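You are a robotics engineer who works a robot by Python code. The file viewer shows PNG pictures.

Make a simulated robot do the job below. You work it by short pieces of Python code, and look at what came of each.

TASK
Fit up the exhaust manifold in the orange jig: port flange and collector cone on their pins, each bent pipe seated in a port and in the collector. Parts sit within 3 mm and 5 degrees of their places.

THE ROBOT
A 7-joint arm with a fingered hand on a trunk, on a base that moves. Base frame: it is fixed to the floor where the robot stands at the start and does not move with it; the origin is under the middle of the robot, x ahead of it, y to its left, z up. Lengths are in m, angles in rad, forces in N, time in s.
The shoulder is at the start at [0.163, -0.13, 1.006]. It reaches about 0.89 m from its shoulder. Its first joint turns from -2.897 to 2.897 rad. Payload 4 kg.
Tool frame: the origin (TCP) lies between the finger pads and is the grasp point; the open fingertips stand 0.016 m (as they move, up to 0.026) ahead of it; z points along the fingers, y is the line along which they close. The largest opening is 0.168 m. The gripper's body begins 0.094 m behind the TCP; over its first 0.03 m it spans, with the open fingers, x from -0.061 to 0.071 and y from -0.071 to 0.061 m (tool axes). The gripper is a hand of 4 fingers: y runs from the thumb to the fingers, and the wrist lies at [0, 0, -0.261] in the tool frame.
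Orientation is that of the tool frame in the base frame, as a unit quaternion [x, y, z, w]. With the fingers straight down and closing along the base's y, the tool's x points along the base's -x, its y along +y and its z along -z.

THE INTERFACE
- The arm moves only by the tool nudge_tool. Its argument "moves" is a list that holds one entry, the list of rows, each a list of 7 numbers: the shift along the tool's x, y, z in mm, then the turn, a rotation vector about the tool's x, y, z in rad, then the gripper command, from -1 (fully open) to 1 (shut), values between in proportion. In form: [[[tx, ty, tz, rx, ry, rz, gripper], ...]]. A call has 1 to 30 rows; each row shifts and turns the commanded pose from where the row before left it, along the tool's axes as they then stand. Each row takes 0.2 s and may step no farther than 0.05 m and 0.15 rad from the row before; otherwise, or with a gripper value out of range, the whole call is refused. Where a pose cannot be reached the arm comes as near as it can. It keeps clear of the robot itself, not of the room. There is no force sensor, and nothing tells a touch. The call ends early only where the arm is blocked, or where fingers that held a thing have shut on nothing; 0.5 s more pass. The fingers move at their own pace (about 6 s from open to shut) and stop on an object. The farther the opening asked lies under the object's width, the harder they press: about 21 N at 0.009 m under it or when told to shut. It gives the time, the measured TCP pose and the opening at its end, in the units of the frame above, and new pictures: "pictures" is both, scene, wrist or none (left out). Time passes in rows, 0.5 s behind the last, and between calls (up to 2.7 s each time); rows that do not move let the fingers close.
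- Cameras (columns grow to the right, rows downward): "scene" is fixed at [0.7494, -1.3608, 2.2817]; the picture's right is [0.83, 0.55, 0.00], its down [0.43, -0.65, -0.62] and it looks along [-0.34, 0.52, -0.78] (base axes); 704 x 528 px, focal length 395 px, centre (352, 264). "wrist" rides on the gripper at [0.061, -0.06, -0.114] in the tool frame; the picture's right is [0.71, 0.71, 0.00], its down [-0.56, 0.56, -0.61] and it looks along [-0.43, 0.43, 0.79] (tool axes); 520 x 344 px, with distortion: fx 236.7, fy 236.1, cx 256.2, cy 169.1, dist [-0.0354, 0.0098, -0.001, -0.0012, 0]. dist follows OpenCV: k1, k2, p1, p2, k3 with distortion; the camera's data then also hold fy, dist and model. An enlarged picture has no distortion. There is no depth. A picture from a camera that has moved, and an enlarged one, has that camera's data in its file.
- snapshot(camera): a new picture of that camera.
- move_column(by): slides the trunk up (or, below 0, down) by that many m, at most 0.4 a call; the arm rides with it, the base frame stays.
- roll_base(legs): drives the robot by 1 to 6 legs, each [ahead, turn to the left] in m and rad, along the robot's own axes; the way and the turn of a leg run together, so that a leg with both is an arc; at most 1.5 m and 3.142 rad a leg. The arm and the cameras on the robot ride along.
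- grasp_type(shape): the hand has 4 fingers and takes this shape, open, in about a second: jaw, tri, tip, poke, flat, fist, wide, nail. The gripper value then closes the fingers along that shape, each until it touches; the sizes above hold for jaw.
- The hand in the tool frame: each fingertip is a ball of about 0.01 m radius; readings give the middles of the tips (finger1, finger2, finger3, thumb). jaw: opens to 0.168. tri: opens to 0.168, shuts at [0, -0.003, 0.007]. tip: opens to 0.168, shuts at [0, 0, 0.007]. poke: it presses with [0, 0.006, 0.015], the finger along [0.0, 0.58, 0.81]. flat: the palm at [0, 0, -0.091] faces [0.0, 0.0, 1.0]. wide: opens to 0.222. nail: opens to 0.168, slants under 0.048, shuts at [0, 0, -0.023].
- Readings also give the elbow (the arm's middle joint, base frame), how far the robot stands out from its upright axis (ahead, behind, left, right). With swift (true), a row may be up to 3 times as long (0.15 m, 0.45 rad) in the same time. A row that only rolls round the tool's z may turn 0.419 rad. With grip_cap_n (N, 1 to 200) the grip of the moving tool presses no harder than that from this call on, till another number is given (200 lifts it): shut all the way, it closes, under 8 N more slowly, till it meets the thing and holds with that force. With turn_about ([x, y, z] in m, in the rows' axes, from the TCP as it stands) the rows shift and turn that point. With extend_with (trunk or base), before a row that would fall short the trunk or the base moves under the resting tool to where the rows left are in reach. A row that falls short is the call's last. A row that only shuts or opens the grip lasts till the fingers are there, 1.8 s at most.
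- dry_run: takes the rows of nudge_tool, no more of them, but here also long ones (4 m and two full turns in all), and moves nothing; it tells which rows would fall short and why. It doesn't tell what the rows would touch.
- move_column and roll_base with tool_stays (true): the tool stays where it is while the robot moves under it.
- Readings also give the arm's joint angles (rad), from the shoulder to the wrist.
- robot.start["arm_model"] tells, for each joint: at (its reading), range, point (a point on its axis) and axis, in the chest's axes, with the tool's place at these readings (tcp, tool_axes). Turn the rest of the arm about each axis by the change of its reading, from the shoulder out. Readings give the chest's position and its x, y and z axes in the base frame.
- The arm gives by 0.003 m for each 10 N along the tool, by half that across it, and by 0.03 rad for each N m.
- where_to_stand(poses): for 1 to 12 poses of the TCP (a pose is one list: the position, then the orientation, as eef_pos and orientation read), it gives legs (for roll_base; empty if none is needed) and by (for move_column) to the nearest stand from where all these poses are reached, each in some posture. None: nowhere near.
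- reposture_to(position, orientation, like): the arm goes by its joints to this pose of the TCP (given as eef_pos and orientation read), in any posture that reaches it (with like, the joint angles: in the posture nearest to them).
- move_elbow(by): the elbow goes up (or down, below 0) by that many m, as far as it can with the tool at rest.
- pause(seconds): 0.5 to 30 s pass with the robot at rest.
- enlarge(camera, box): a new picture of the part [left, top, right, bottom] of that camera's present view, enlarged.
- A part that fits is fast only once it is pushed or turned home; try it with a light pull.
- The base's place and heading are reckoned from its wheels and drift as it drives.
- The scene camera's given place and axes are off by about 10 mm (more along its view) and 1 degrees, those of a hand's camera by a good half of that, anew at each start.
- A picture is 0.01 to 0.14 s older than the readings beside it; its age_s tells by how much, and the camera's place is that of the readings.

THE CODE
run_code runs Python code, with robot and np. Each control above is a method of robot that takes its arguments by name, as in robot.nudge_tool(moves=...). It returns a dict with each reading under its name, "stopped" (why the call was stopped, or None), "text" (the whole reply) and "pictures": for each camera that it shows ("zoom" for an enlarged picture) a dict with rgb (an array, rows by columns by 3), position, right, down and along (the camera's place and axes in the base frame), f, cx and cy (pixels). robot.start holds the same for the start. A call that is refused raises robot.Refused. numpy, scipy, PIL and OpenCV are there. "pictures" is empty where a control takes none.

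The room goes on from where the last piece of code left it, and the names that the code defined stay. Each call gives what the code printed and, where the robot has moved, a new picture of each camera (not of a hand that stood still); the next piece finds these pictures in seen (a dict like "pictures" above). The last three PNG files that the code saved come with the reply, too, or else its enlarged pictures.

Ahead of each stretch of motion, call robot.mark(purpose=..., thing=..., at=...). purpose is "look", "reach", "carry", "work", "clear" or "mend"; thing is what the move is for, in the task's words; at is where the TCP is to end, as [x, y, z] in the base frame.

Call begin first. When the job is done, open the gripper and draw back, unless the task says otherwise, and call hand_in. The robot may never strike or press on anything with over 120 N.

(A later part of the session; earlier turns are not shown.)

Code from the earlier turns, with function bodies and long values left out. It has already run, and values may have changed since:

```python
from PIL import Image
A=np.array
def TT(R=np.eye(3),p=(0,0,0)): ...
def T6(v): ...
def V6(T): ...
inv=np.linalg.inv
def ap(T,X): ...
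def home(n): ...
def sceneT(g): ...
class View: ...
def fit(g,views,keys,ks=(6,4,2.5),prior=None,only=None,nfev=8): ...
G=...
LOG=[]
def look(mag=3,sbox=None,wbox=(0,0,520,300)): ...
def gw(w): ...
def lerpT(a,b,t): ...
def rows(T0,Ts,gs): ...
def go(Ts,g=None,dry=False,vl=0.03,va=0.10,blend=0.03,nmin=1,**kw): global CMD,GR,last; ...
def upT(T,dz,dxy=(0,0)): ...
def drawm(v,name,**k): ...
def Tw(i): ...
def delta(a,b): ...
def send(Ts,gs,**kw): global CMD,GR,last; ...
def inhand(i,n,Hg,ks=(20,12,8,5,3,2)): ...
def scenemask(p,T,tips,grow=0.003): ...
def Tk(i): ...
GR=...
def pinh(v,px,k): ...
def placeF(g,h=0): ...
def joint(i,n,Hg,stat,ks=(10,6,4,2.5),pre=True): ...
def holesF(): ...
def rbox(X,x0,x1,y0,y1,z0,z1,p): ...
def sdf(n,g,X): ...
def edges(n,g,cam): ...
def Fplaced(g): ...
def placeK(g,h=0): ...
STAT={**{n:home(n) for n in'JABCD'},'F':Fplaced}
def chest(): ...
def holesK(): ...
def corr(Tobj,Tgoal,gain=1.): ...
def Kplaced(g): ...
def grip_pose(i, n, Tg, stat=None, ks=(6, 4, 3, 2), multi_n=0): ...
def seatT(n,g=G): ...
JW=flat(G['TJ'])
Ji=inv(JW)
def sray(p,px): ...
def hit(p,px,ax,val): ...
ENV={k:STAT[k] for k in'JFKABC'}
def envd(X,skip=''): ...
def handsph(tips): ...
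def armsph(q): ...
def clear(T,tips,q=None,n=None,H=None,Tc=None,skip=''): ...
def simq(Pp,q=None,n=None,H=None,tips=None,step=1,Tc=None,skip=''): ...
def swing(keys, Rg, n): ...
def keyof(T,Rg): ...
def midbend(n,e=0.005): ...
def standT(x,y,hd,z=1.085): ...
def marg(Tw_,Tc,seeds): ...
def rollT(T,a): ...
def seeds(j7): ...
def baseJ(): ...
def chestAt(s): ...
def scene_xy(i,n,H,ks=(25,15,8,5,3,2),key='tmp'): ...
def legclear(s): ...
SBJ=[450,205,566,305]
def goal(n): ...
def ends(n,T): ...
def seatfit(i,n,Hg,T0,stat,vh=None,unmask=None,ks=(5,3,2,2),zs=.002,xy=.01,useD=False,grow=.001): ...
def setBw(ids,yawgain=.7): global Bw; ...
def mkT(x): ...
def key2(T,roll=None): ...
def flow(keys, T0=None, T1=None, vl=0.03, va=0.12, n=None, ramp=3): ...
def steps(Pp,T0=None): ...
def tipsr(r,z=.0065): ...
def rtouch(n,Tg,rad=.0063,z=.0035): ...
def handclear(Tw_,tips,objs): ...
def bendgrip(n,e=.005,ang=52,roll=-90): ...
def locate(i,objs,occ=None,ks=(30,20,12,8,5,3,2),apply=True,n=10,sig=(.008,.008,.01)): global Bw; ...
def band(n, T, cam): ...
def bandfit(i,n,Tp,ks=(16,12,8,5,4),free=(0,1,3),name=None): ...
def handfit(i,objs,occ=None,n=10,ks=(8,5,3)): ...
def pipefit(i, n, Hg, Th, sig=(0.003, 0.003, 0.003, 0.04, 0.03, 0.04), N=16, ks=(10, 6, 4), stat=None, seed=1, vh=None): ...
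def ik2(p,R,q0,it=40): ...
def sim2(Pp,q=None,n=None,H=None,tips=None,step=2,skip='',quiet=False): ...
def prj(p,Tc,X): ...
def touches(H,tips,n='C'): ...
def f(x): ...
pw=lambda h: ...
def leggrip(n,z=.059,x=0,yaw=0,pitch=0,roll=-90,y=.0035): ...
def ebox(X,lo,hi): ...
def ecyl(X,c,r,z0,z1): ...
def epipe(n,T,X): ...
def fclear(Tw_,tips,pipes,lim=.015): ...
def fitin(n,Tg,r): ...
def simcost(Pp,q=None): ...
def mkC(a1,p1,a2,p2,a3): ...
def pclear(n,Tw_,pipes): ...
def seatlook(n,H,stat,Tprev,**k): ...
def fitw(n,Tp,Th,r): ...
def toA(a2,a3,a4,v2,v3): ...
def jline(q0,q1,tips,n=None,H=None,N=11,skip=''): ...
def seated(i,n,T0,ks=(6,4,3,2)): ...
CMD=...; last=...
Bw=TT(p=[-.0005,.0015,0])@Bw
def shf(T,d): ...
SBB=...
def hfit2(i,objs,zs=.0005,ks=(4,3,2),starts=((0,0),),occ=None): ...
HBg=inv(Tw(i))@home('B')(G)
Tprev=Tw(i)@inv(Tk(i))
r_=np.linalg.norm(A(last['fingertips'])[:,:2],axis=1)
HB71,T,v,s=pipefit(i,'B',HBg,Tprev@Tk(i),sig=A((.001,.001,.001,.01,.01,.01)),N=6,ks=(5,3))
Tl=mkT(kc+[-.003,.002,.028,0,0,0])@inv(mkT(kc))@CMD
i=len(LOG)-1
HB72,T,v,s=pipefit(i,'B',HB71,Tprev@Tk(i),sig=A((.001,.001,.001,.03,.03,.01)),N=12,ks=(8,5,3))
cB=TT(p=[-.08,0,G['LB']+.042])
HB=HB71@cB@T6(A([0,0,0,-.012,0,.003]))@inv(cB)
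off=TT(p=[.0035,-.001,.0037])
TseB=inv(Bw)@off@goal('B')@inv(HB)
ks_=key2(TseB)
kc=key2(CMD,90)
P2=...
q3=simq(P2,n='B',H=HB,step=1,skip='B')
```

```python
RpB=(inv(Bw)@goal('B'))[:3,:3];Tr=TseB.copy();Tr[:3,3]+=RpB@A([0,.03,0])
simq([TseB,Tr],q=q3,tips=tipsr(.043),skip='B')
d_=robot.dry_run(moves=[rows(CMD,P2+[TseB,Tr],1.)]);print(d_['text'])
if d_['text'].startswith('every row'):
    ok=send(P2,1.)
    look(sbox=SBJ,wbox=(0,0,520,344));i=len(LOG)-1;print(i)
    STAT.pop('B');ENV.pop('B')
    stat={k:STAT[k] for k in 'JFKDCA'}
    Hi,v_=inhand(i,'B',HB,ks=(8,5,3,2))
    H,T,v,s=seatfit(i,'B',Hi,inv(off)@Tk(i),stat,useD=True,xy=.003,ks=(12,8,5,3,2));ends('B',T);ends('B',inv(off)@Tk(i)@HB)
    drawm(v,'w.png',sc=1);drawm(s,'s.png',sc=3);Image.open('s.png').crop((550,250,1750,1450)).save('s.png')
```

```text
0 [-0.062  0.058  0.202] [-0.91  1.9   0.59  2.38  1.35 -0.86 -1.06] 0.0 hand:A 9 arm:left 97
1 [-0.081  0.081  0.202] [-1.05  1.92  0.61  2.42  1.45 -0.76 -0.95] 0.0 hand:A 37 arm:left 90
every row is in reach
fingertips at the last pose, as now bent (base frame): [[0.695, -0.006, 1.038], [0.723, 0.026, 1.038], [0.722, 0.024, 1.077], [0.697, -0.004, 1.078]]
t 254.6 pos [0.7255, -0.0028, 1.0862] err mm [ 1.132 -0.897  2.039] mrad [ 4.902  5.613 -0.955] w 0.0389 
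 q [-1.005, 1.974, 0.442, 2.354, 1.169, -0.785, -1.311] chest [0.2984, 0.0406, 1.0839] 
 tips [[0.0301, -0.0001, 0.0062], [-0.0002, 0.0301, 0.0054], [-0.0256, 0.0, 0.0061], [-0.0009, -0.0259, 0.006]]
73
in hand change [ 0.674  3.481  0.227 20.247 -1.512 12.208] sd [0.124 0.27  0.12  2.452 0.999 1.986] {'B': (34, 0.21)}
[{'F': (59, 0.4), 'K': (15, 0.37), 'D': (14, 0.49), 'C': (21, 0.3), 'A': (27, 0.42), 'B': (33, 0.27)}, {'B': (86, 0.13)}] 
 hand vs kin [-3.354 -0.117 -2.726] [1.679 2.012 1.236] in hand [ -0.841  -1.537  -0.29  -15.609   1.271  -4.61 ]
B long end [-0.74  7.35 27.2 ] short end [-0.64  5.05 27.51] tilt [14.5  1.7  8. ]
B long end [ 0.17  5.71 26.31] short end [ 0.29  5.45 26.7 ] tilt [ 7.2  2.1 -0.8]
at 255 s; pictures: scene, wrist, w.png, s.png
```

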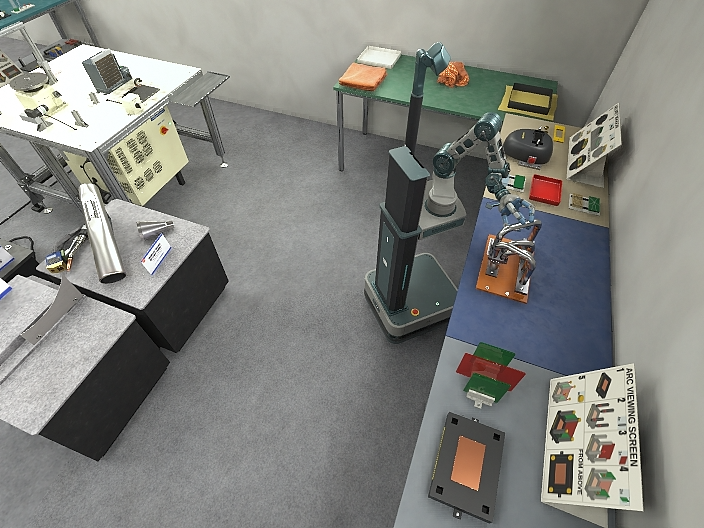

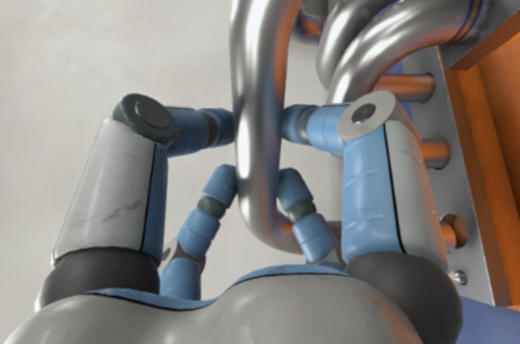

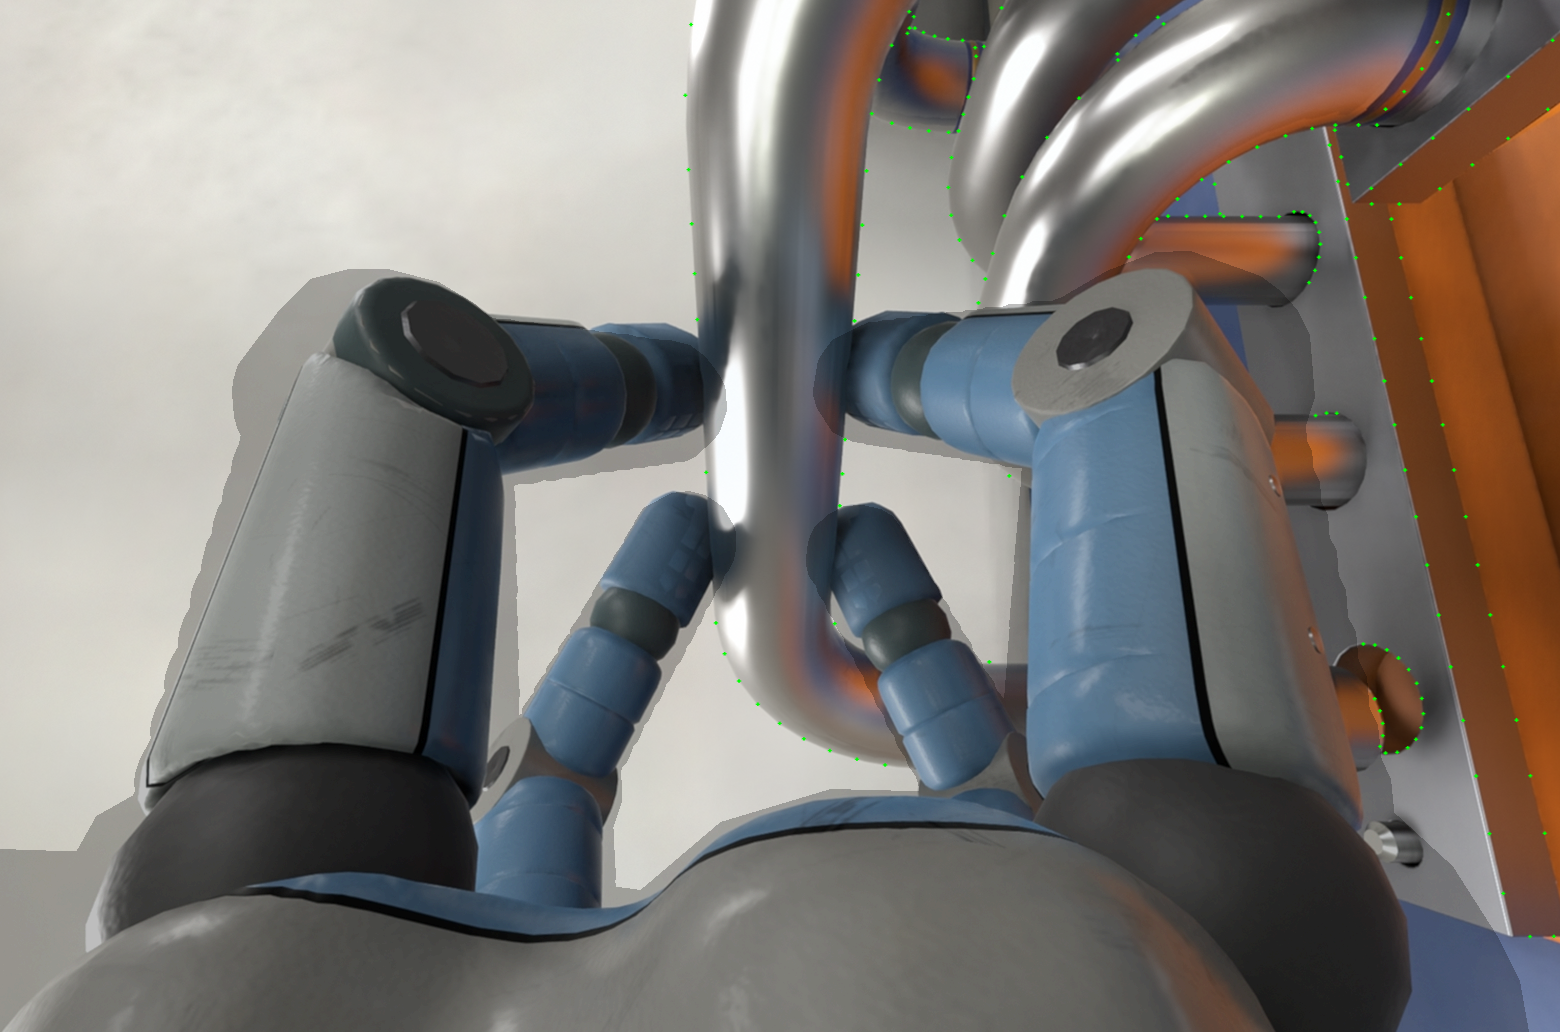

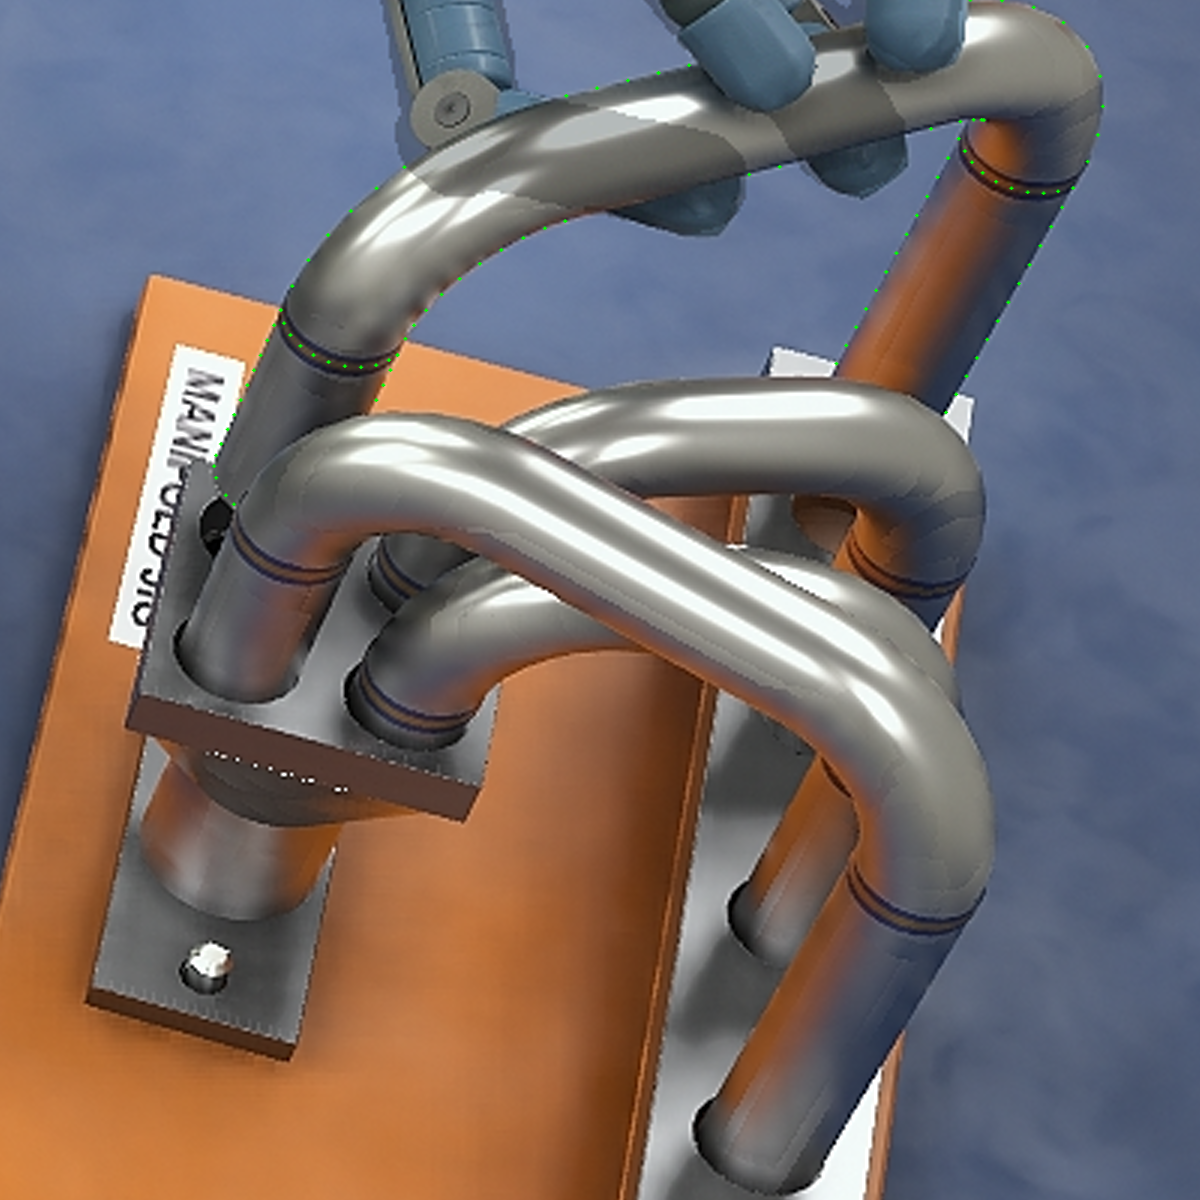

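```python
Tprev=T@inv(H)@inv(Tk(i))
ok=go([corr(T,upT(goal('B'),.020)),corr(T,upT(goal('B'),.016))],vl=.005,blend=.002,nmin=5)
i,H,T=seatlook('B',H,stat,Tprev,ks=(7,4,3,2))
pp={k:STAT[k](G) for k in 'ACD'}
print(fclear(goal('B')@inv(H),last['fingertips'],pp),fclear(goal('B')@inv(H),tipsr(.0425),pp))
```

```text
t 256.1 pos [0.728, -0.0043, 1.0735] err mm [-0.016  0.125  0.684] mrad [ 0.644  0.71  -1.608] w 0.0387 
 q [-1.023, 1.984, 0.546, 2.313, 1.262, -0.801, -1.201] chest [0.2984, 0.0405, 1.0839] 
 tips [[0.0301, -0.0001, 0.0062], [-0.0002, 0.0301, 0.0054], [-0.0271, 0.0001, 0.0051], [-0.0009, -0.0259, 0.006]]
74
[{'F': (50, 0.45), 'K': (16, 0.41), 'D': (5, 0.16), 'C': (19, 0.31), 'A': (27, 0.7), 'B': (35, 0.26)}, {'B': (84, 0.18)}] 
 hand vs kin [-3.505  0.684 -3.682] [1.644 2.656 0.846] in hand [ 0.081  0.318  0.076  1.996 -0.546  1.188]
B long end [-0.37 -0.39 15.53] short end [-0.48 -0.51 15.15] tilt [-1.9 -2.   1.2]
B long end [-0.9  -1.35 16.43] short end [-1.   -1.18 16.08] tilt [-4.4 -1.9  0.4]
{} {'A': (11.0, '0.29')}
at 256 s; pictures: scene, wrist, w.png, s.png
```

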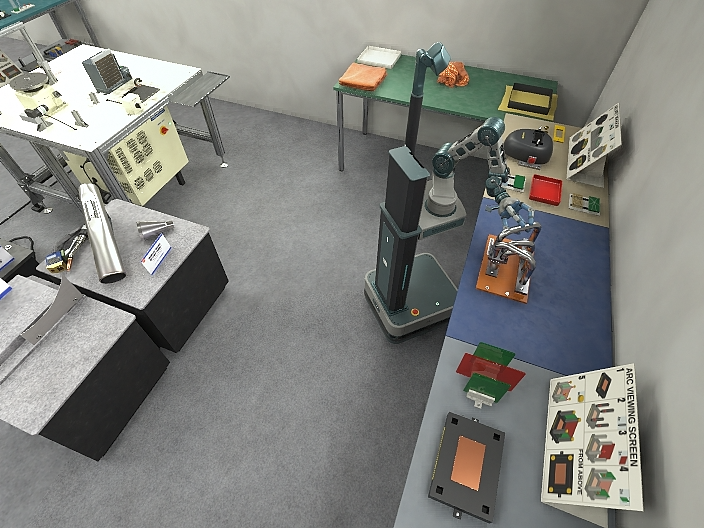

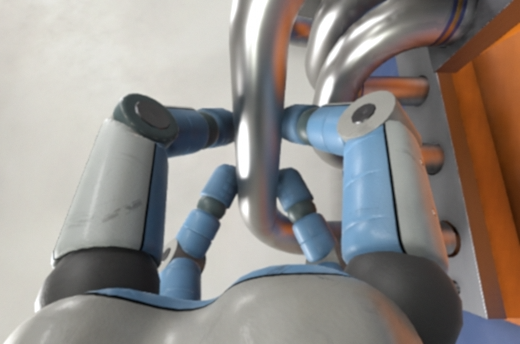

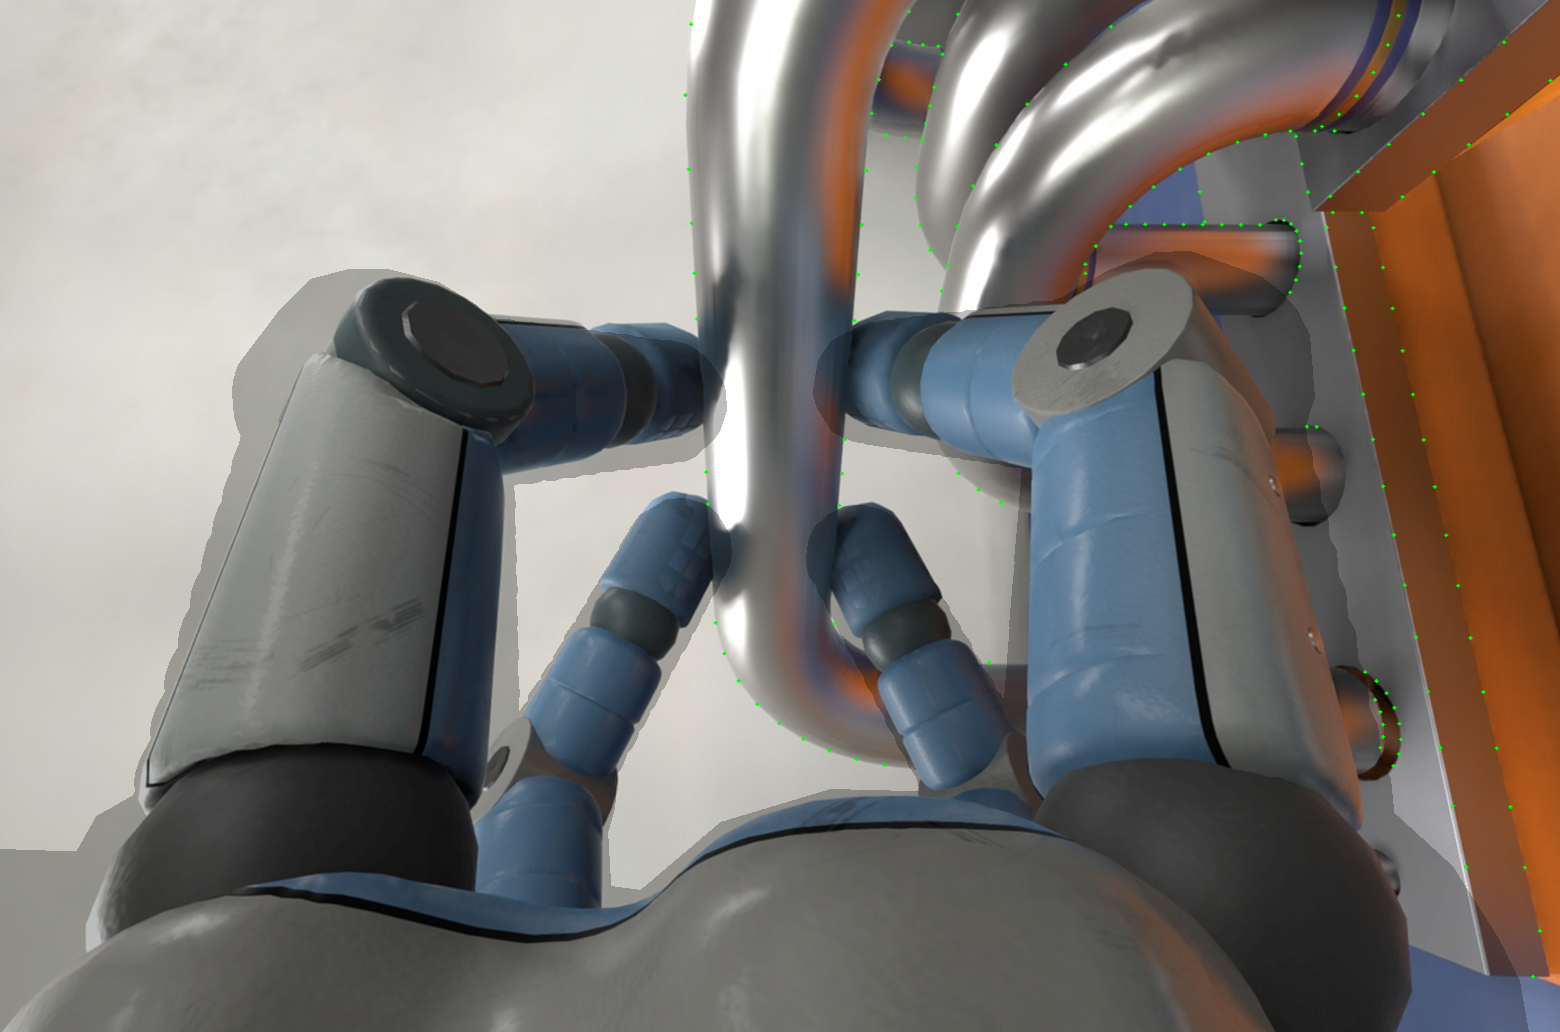

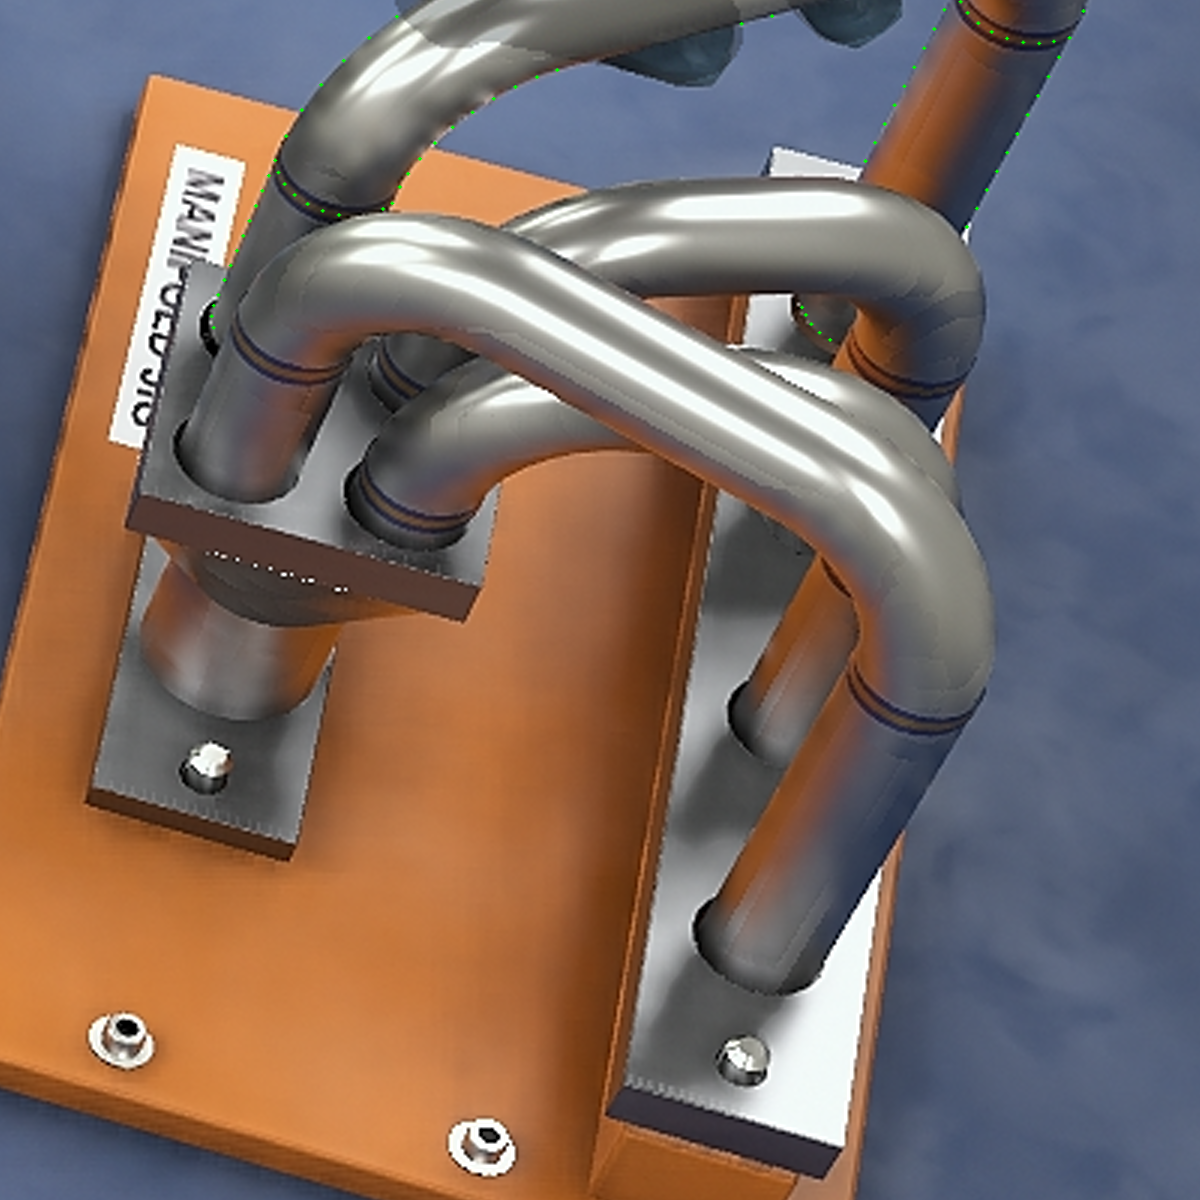

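```python
Tprev=T@inv(H)@inv(Tk(i))
ok=go([corr(T,upT(goal('B'),.0138)),corr(T,upT(goal('B'),-.001))],vl=.004,blend=.001,nmin=7)
i,H2,T2=seatlook('B',H,stat,Tprev,ks=(7,4,3,2));print(inv(H2)[:3,3]*1000)
```

```text
t 258.0 pos [0.7268, -0.0035, 1.0579] err mm [-1.536  0.284  1.454] mrad [-1.172  1.278  1.454] w 0.0385 
 q [-1.056, 1.998, 0.635, 2.283, 1.335, -0.803, -1.11] chest [0.2983, 0.0406, 1.084] 
 tips [[0.0301, -0.0001, 0.0062], [-0.0002, 0.0301, 0.0054], [-0.0271, 0.0001, 0.0051], [-0.0002, -0.0262, 0.0065]]
75
[{'F': (28, 0.38), 'K': (16, 0.51), 'D': (1, 0.99), 'C': (17, 0.45), 'A': (33, 0.39), 'B': (32, 0.4)}, {'B': (64, 0.16)}] 
 hand vs kin [-3.211 -1.186 -3.054] [ 1.468  2.102 -0.559] in hand [ 0.209  0.577  0.361  6.007 -0.158  0.165]
B long end [-0.12  1.04  0.1 ] short end [-0.12  0.74  0.11] tilt [2.2 0.1 1. ]
B long end [ 0.89  2.12 -0.9 ] short end [ 0.92  1.89 -0.82] tilt [-3.3  0.4  2.2]
[-79.389   4.492 158.201]
at 258 s; pictures: scene, wrist, w.png, s.png
```

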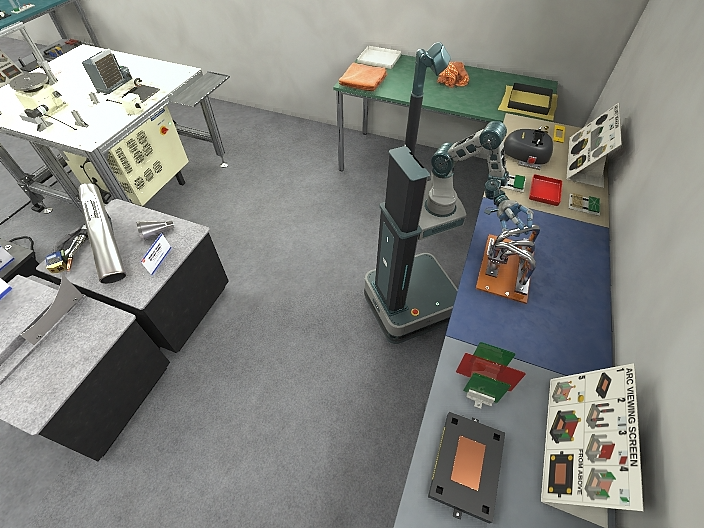

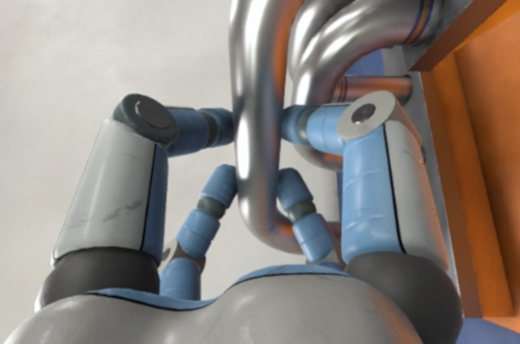

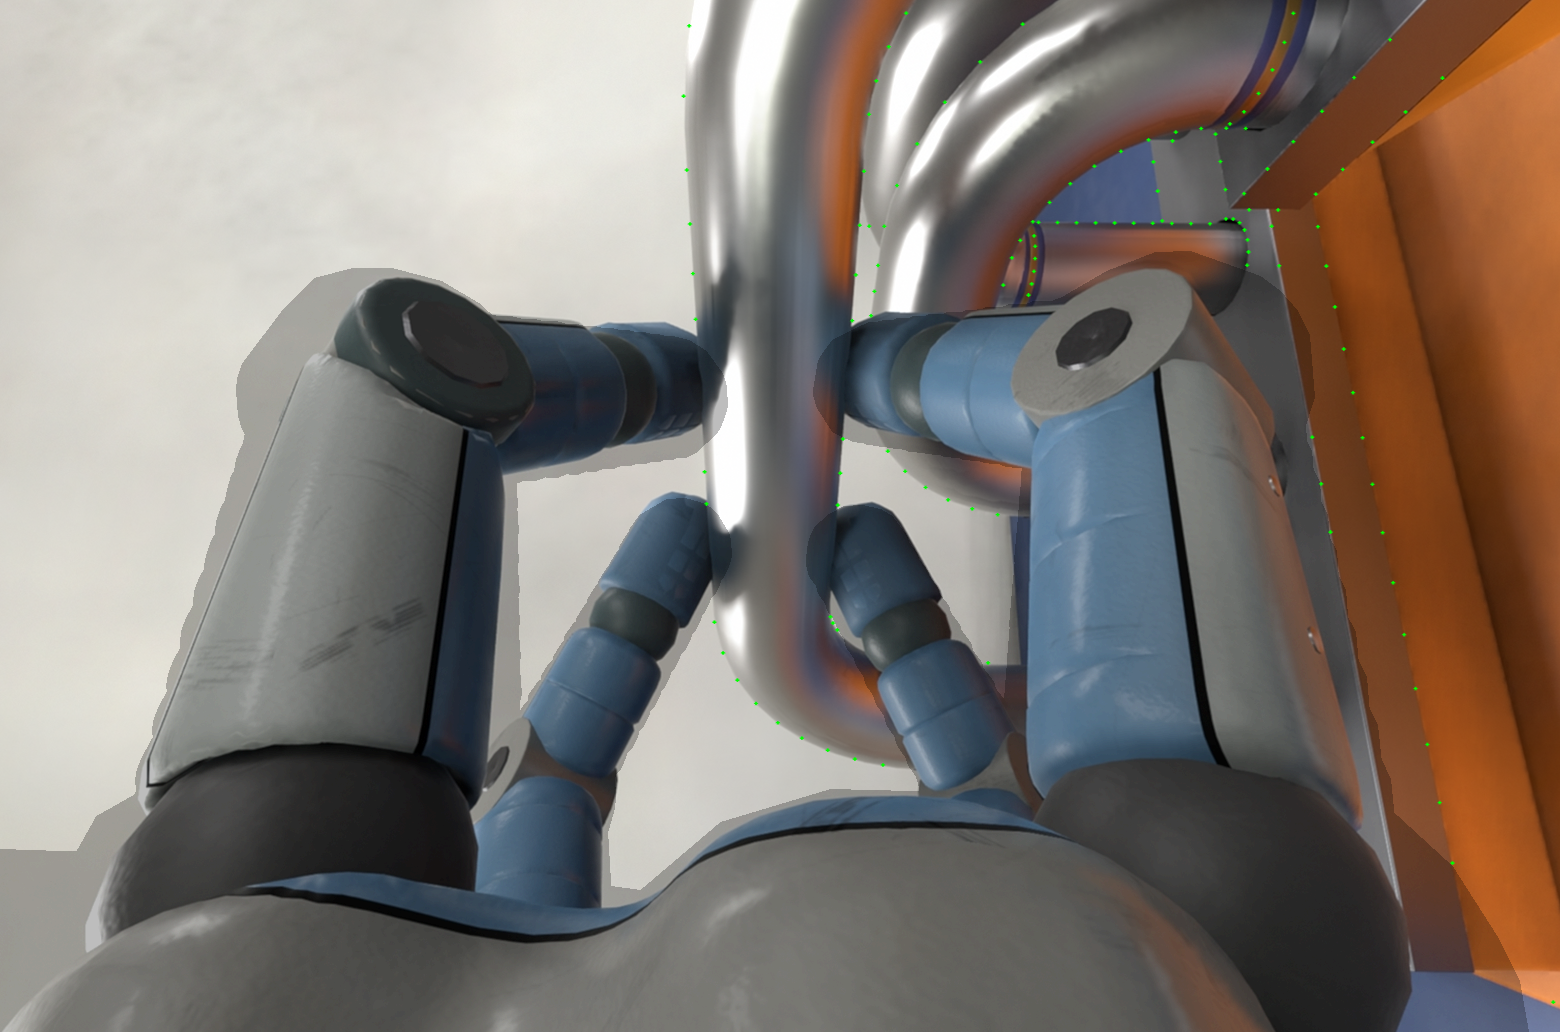

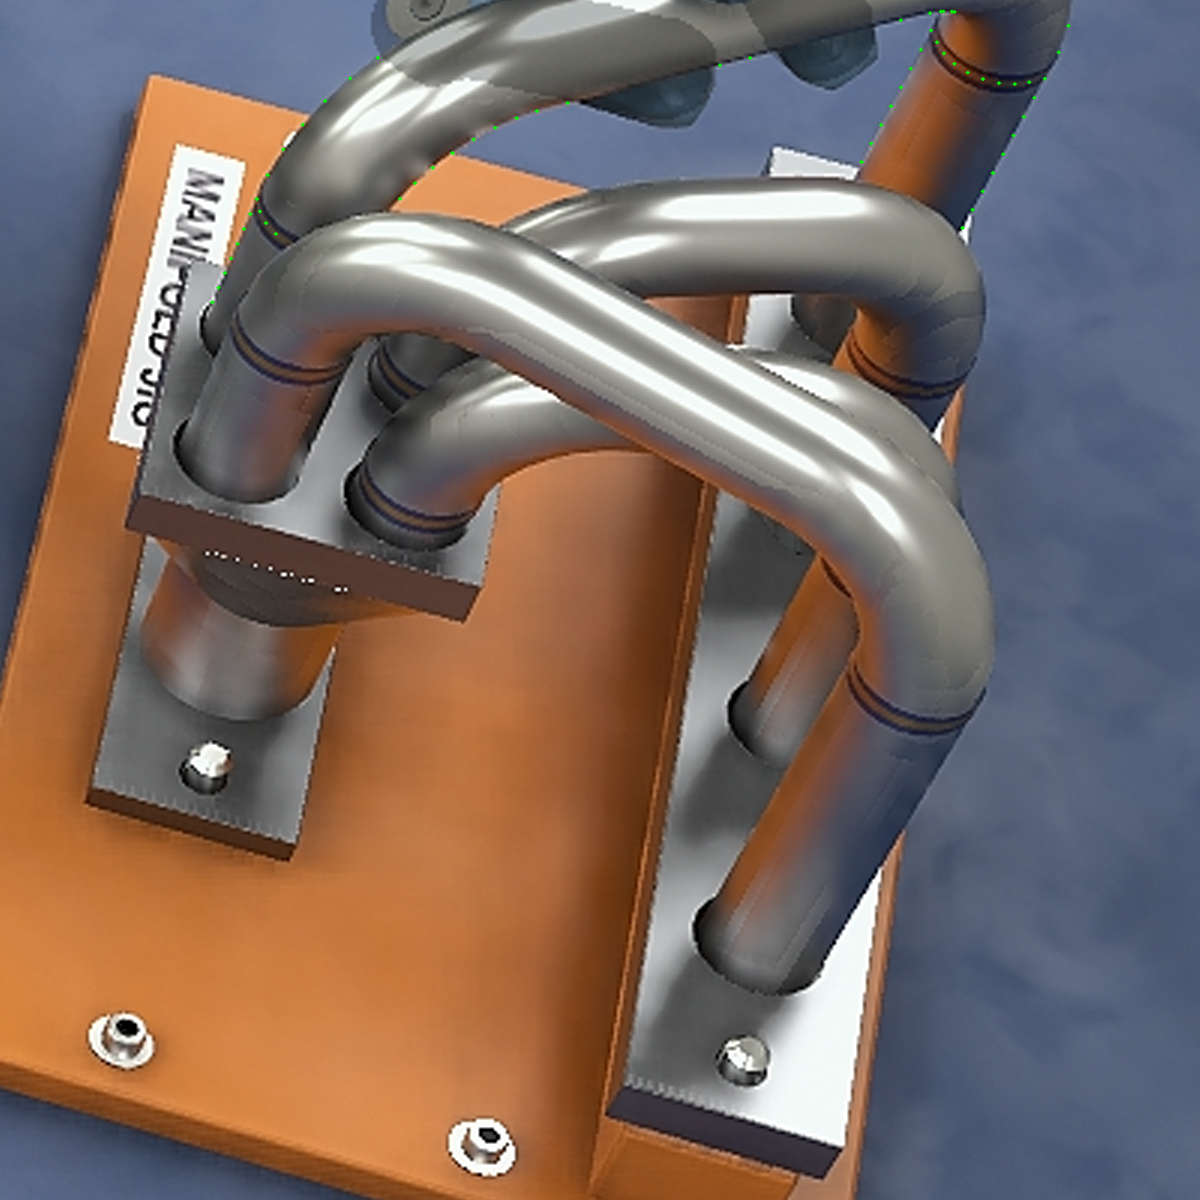

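```python
TB_seat=T2.copy();STAT['B']=(lambda T:lambda g:T)(TB_seat);ENV['B']=STAT['B'];Th=T2@inv(H2);Tprev=Th@inv(Tk(i))
for r in (.040,.0425,.045): print(r,fitw('B',T2,Th,r),fclear(Th,tipsr(r),pp))
Tb=CMD.copy();Tb[:3,3]+=RpB@A([0,.028,0]);kb=key2(Tb);kc=key2(CMD);print(kc,kb)
P3=flow([kc,(kc+kb)/2,kb,[-.095,.135,.225,-54,77,90],[-.09,.22,.275,-58,58,90]],CMD,vl=.018,va=.08)
steps(P3);simq(P3[:4],tips=tipsr(.0425));simq(P3,tips=tipsr(.094))
print(robot.dry_run(moves=[rows(CMD,P3,GR)])['text'])
```

```text
0.04 [3.267 3.327 5.661 5.783] {'A': (12.5, '0.29')}
0.0425 [5.033 5.092 7.42  7.556] {'A': (11.7, '0.29')}
0.045 [6.803 6.862 9.183 9.329] {'A': (10.9, '0.29')}
[ -0.061   0.059   0.199 -52.514  89.957  89.946] [ -0.079   0.081   0.199 -52.514  89.957  89.946]
13 rows; max 17.2 0.074
0 [-0.065  0.064  0.199] [-1.08  2.    0.65  2.29  1.36 -0.78 -1.08] 0.0 hand:B 3 arm:left 90
1 [-0.072  0.073  0.199] [-1.12  2.    0.65  2.31  1.4  -0.75 -1.04] 0.0 hand:B 5 arm:left 87
2 [-0.082  0.087  0.2  ] [-1.18  1.99  0.64  2.34  1.43 -0.68 -1.  ] 0.0 hand:B 15 arm:left 87
3 [-0.088  0.102  0.206] [-1.15  1.91  0.51  2.41  1.34 -0.6  -1.1 ] 0.0 hand:B 26 arm:left 114
0 [-0.065  0.064  0.199] [-1.08  2.    0.65  2.29  1.36 -0.78 -1.08] 0.0 hand:B -14 arm:left 90
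1 [-0.072  0.073  0.199] [-1.12  2.    0.65  2.31  1.4  -0.75 -1.04] 0.0 hand:B -10 arm:left 87
2 [-0.082  0.087  0.2  ] [-1.18  1.99  0.64  2.34  1.43 -0.68 -1.  ] 0.0 hand:B 5 arm:left 87
3 [-0.088  0.102  0.206] [-1.15  1.91  0.51  2.41  1.34 -0.6  -1.1 ] 0.0 hand:B 23 arm:left 114
4 [-0.093  0.116  0.214] [-1.12  1.84  0.34  2.46  1.21 -0.5  -1.26] 0.0 hand:B 41 arm:left 150
5 [-0.095  0.131  0.223] [-1.1   1.78  0.19  2.46  1.11 -0.36 -1.41] 0.0 hand:B 59 arm:table 157
6 [-0.095  0.146  0.231] [-1.11  1.73  0.1   2.43  1.06 -0.21 -1.52] 0.0 hand:B 76 arm:table 157
7 [-0.095  0.161  0.239] [-1.11  1.69  0.04  2.38  1.04 -0.08 -1.6 ] 0.0 hand:B 93 arm:table 158
8 [-0.094  0.176  0.248] [-1.11  1.65 -0.    2.31  1.04  0.06 -1.67] 0.0 hand:B 110 arm:table 158
9 [-0.094  0.191  0.257] [-1.1   1.6  -0.02  2.24  1.06  0.18 -1.74] 0.0 hand:J 124 arm:table 157
10 [-0.092  0.206  0.266] [-1.09  1.55 -0.03  2.16  1.08  0.3  -1.8 ] 0.0 hand:J 134 arm:table 155
11 [-0.091  0.215  0.272] [-1.08  1.52 -0.03  2.1   1.1   0.37 -1.84] 0.0 hand:J 141 arm:table 153
12 [-0.09   0.22   0.275] [-1.07  1.5  -0.03  2.07  1.12  0.4  -1.86] 0.0 hand:J 145 arm:table 152
every row is in reach
fingertips at the last pose, as now bent (base frame): [[0.65, 0.139, 1.111], [0.682, 0.168, 1.111], [0.694, 0.15, 1.145], [0.667, 0.125, 1.144]]
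at 258 s; pictures: scene, wrist
```

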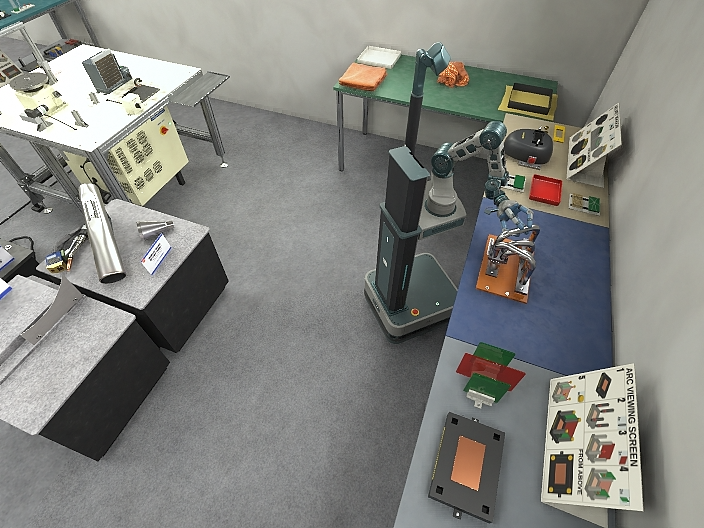

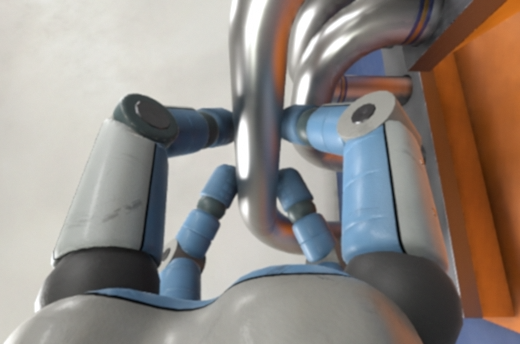

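```python
robot.mark(purpose='clear',thing='bent pipe (outer left)',at=[float(x) for x in P3[-1][:3,3]])
ok=send([CMD],gw(.068))
r_=np.linalg.norm(A(last['fingertips'])[:,:2],axis=1);print(r_)
if ok and r_.min()>.040:
    ok=send(P3,[gw(.068)]*3+[-1.]*(len(P3)-3))
    look(sbox=SBJ,wbox=(0,0,520,344));i=len(LOG)-1;print(i)
    Image.fromarray(A(LOG[i]['w']['rgb'])).save('w.png');im=Image.fromarray(A(LOG[i]['s']['rgb']));im.resize((im.width*2,im.height*2),Image.LANCZOS).save('s.png')
```

```text
t 259.3 pos [0.7273, -0.003, 1.0562] err mm [-1.036  0.784 -0.246] mrad [2.241 1.372 1.026] w 0.07 
 q [-1.056, 1.998, 0.637, 2.283, 1.333, -0.801, -1.108] chest [0.2982, 0.0406, 1.0839] 
 tips [[0.0433, -0.0007, 0.0074], [0.0001, 0.0437, 0.007], [-0.0439, -0.0002, 0.0061], [0.0, -0.0447, 0.0064]]
[0.043 0.044 0.044 0.045]
t 262.3 pos [0.6703, 0.1487, 1.1322] err mm [-0.254 -0.095  0.073] mrad [1.102 0.499 1.842] w 0.1679 
 q [-1.162, 1.593, 0.023, 2.0, 1.122, 0.407, -1.876] chest [0.2982, 0.0406, 1.0838] 
 tips [[0.0934, 0.0005, 0.0062], [-0.0004, 0.093, 0.0074], [-0.0937, -0.0001, 0.0072], [-0.0005, -0.0933, 0.0072]]
76
at 262 s; pictures: scene, wrist, w.png, s.png
```

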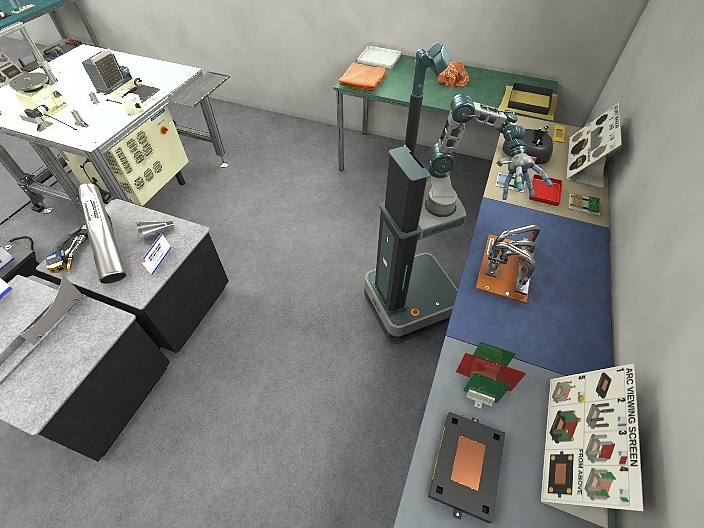

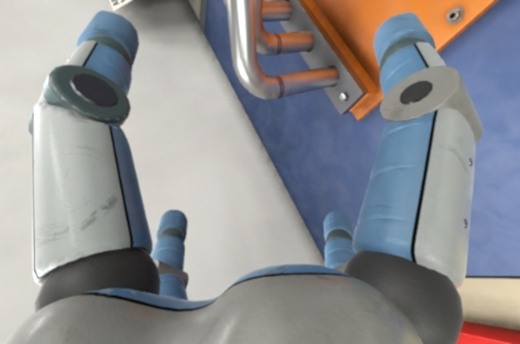

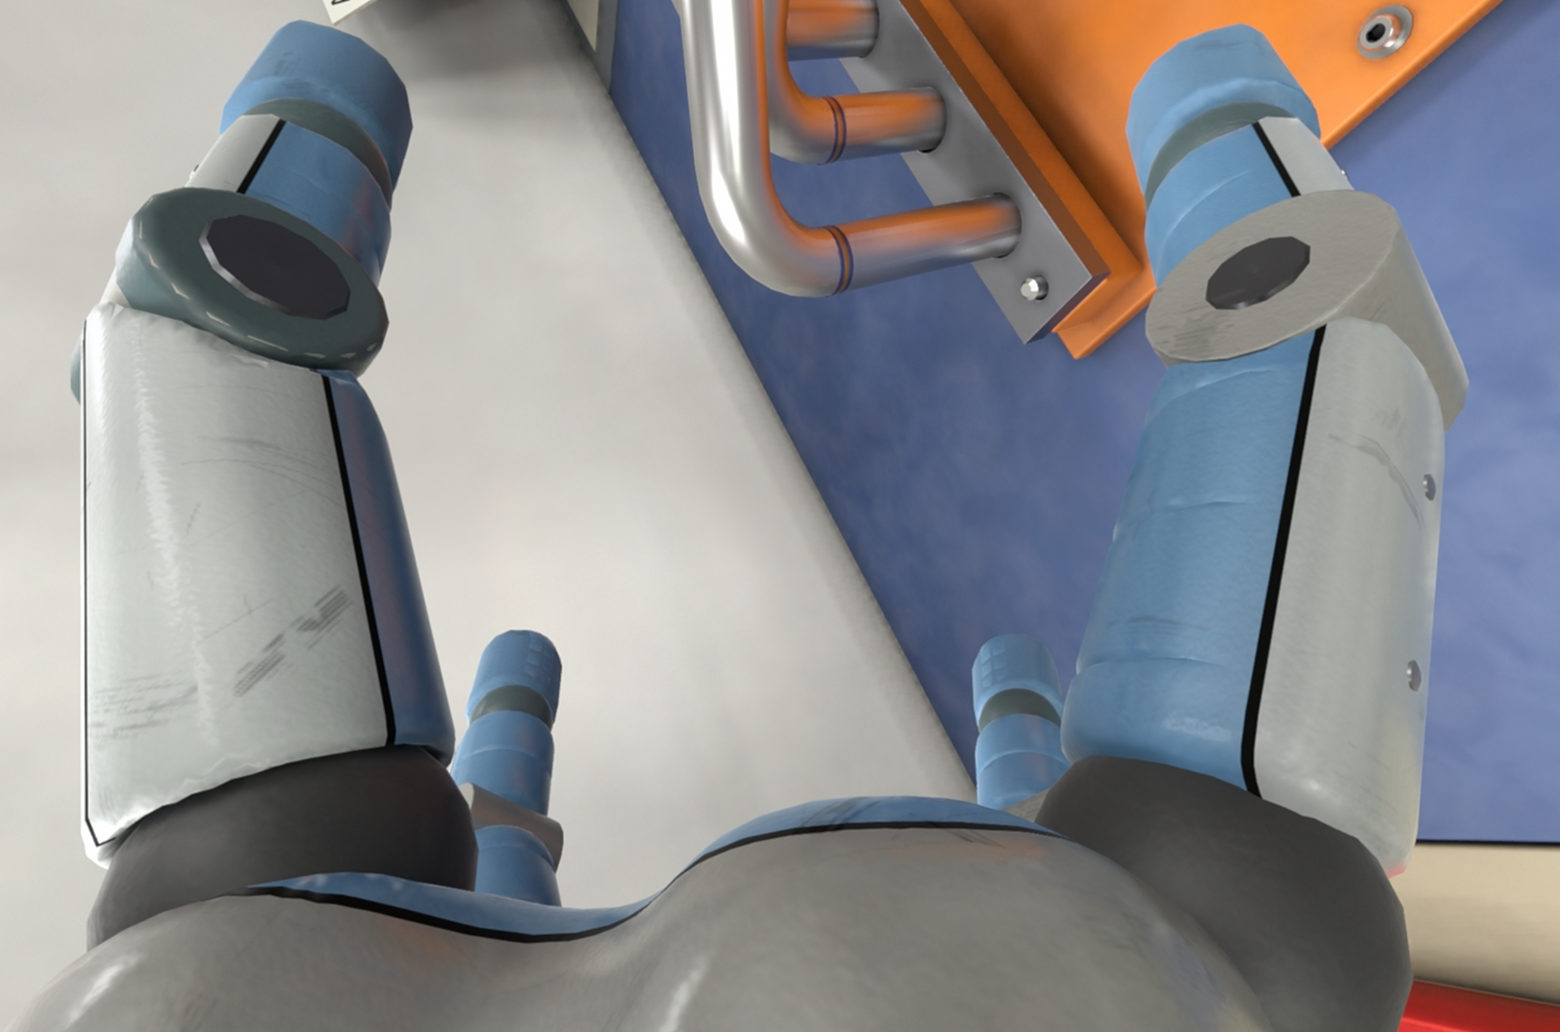

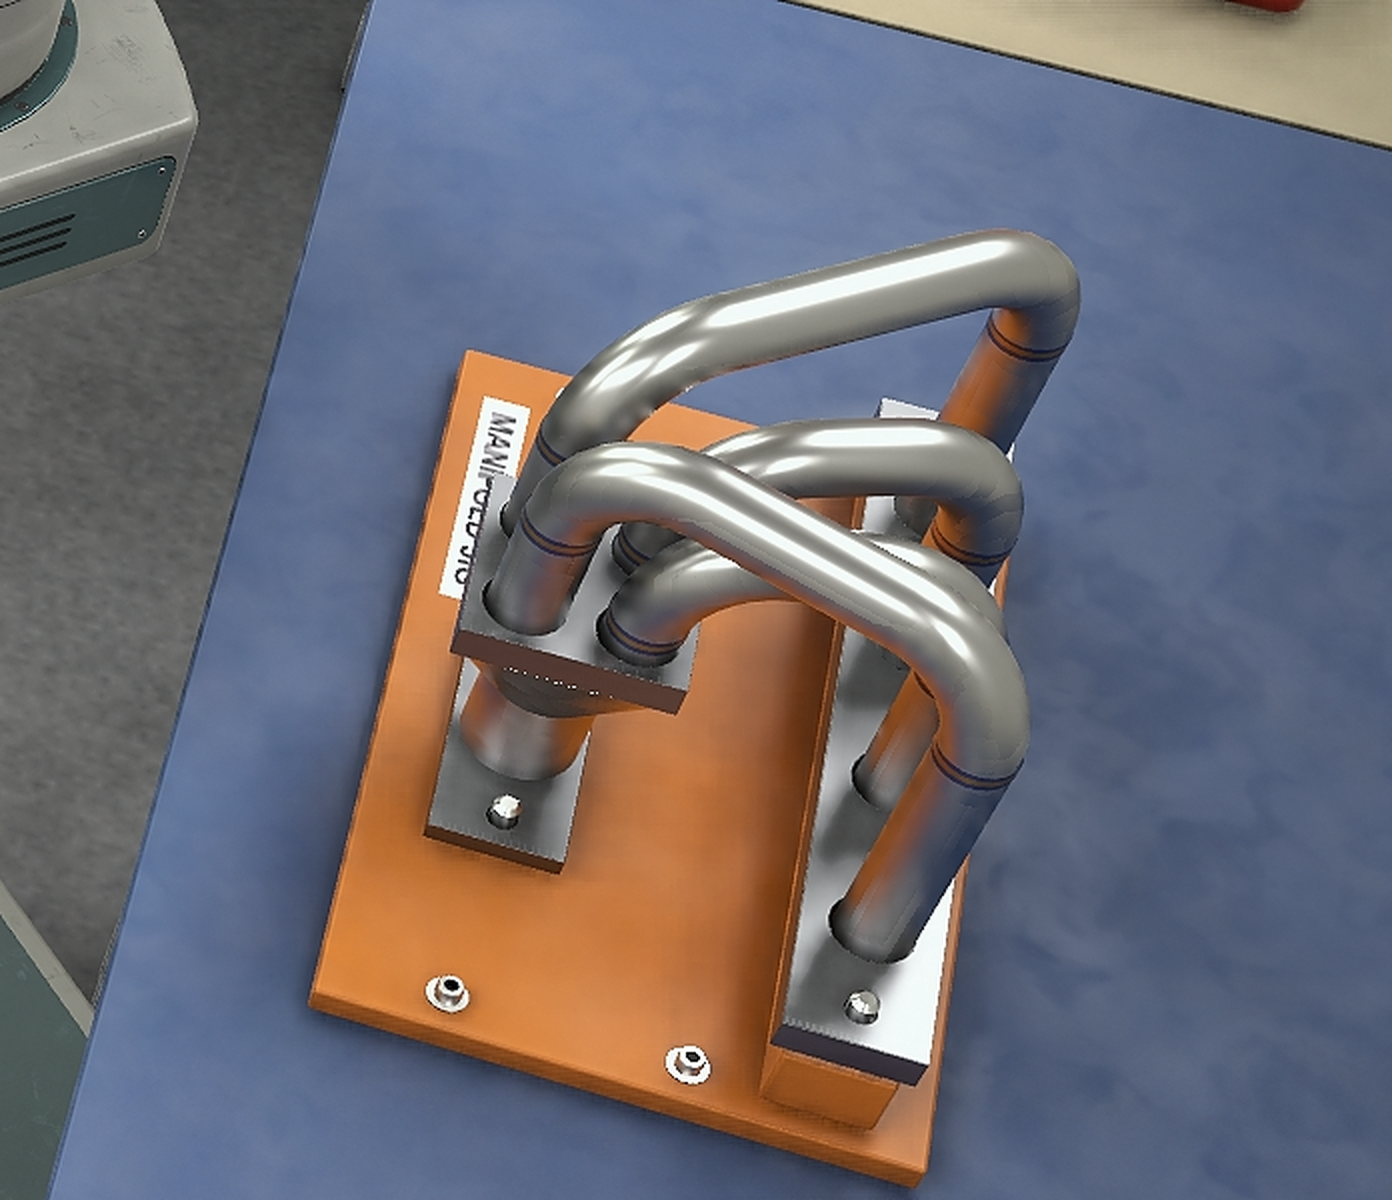

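```python
for n in 'ABCD': seated(i,n,STAT[n](G))
for n in 'FKJ':
    T0=STAT[n](G);G['tmp']=np.zeros(6)
    s=View(LOG[i]['s'],sceneT,{n:lambda g:T0@T6(g['tmp'])},scenemask(LOG[i]['s'],Tk(i),LOG[i]['r']['fingertips']),occ={k:f for k,f in STAT.items() if k!=n},sig=.3)
    fit(G,[s],['tmp'],ks=(5,3,2),prior=lambda g:g['tmp']/[.002,.002,.002,.02,.02,.02]);print(n,'pose in jig (mm, mrad)',V6(Ji@T0@T6(G['tmp']))*1000,'change',G['tmp']*1000,s.stat(G))
a=robot.start['pictures']['scene']['rgb'];b=robot.snapshot(camera='scene')['pictures']['scene']['rgb']
Image.fromarray(np.hstack([A(a)[20:,320:660],A(b)[20:,320:660]]).astype(np.uint8)).resize((1700,1270),Image.LANCZOS).save('cmp.png')
z=robot.enlarge(camera='scene',box=[470,215,560,310])['pictures']['zoom']['rgb'];Image.fromarray(A(z).astype(np.uint8)).save('z.png')
```

```text
A long end [-0.26  0.79 -1.17] short end [-0.19  1.89 -1.03] tilt [ 0.7  1.2 -9.9]
{'A': (44, 0.15)}
B long end [ 0.26  1.12 -0.69] short end [ 0.29  1.07 -0.59] tilt [-0.1  0.5  0.3]
{'B': (84, 0.15)}
C long end [ 0.95  0.36 -0.77] short end [ 0.98  1.65 -0.74] tilt [ -0.9   0.3 -11.7]
{'C': (40, 0.16)}
D long end [0.47 1.16 0.42] short end [0.43 0.85 0.31] tilt [ 5.4 -0.7  0. ]
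{'D': (113, 0.17)}
F pose in jig (mm, mrad) [   -0.653     0.223    40.34    -55.897    -1.842 -3140.278] change [  0.821   0.81    0.54    1.18  -35.596   1.19 ] {'F': (97, 0.25)}
K pose in jig (mm, mrad) [ -125.502   -29.849    11.199     1.732     2.554 -3140.362] change [ 0.098 -0.413 -0.579 -1.626  1.104 -0.155] {'K': (118, 0.18)}
J pose in jig (mm, mrad) [ 0.505  2.936 -1.989  2.275 -8.961  0.202] change [ 0.505  2.936 -1.989  2.275 -8.961  0.202] {'J': (170, 0.29)}
at 262 s; pictures: cmp.png, z.png
```

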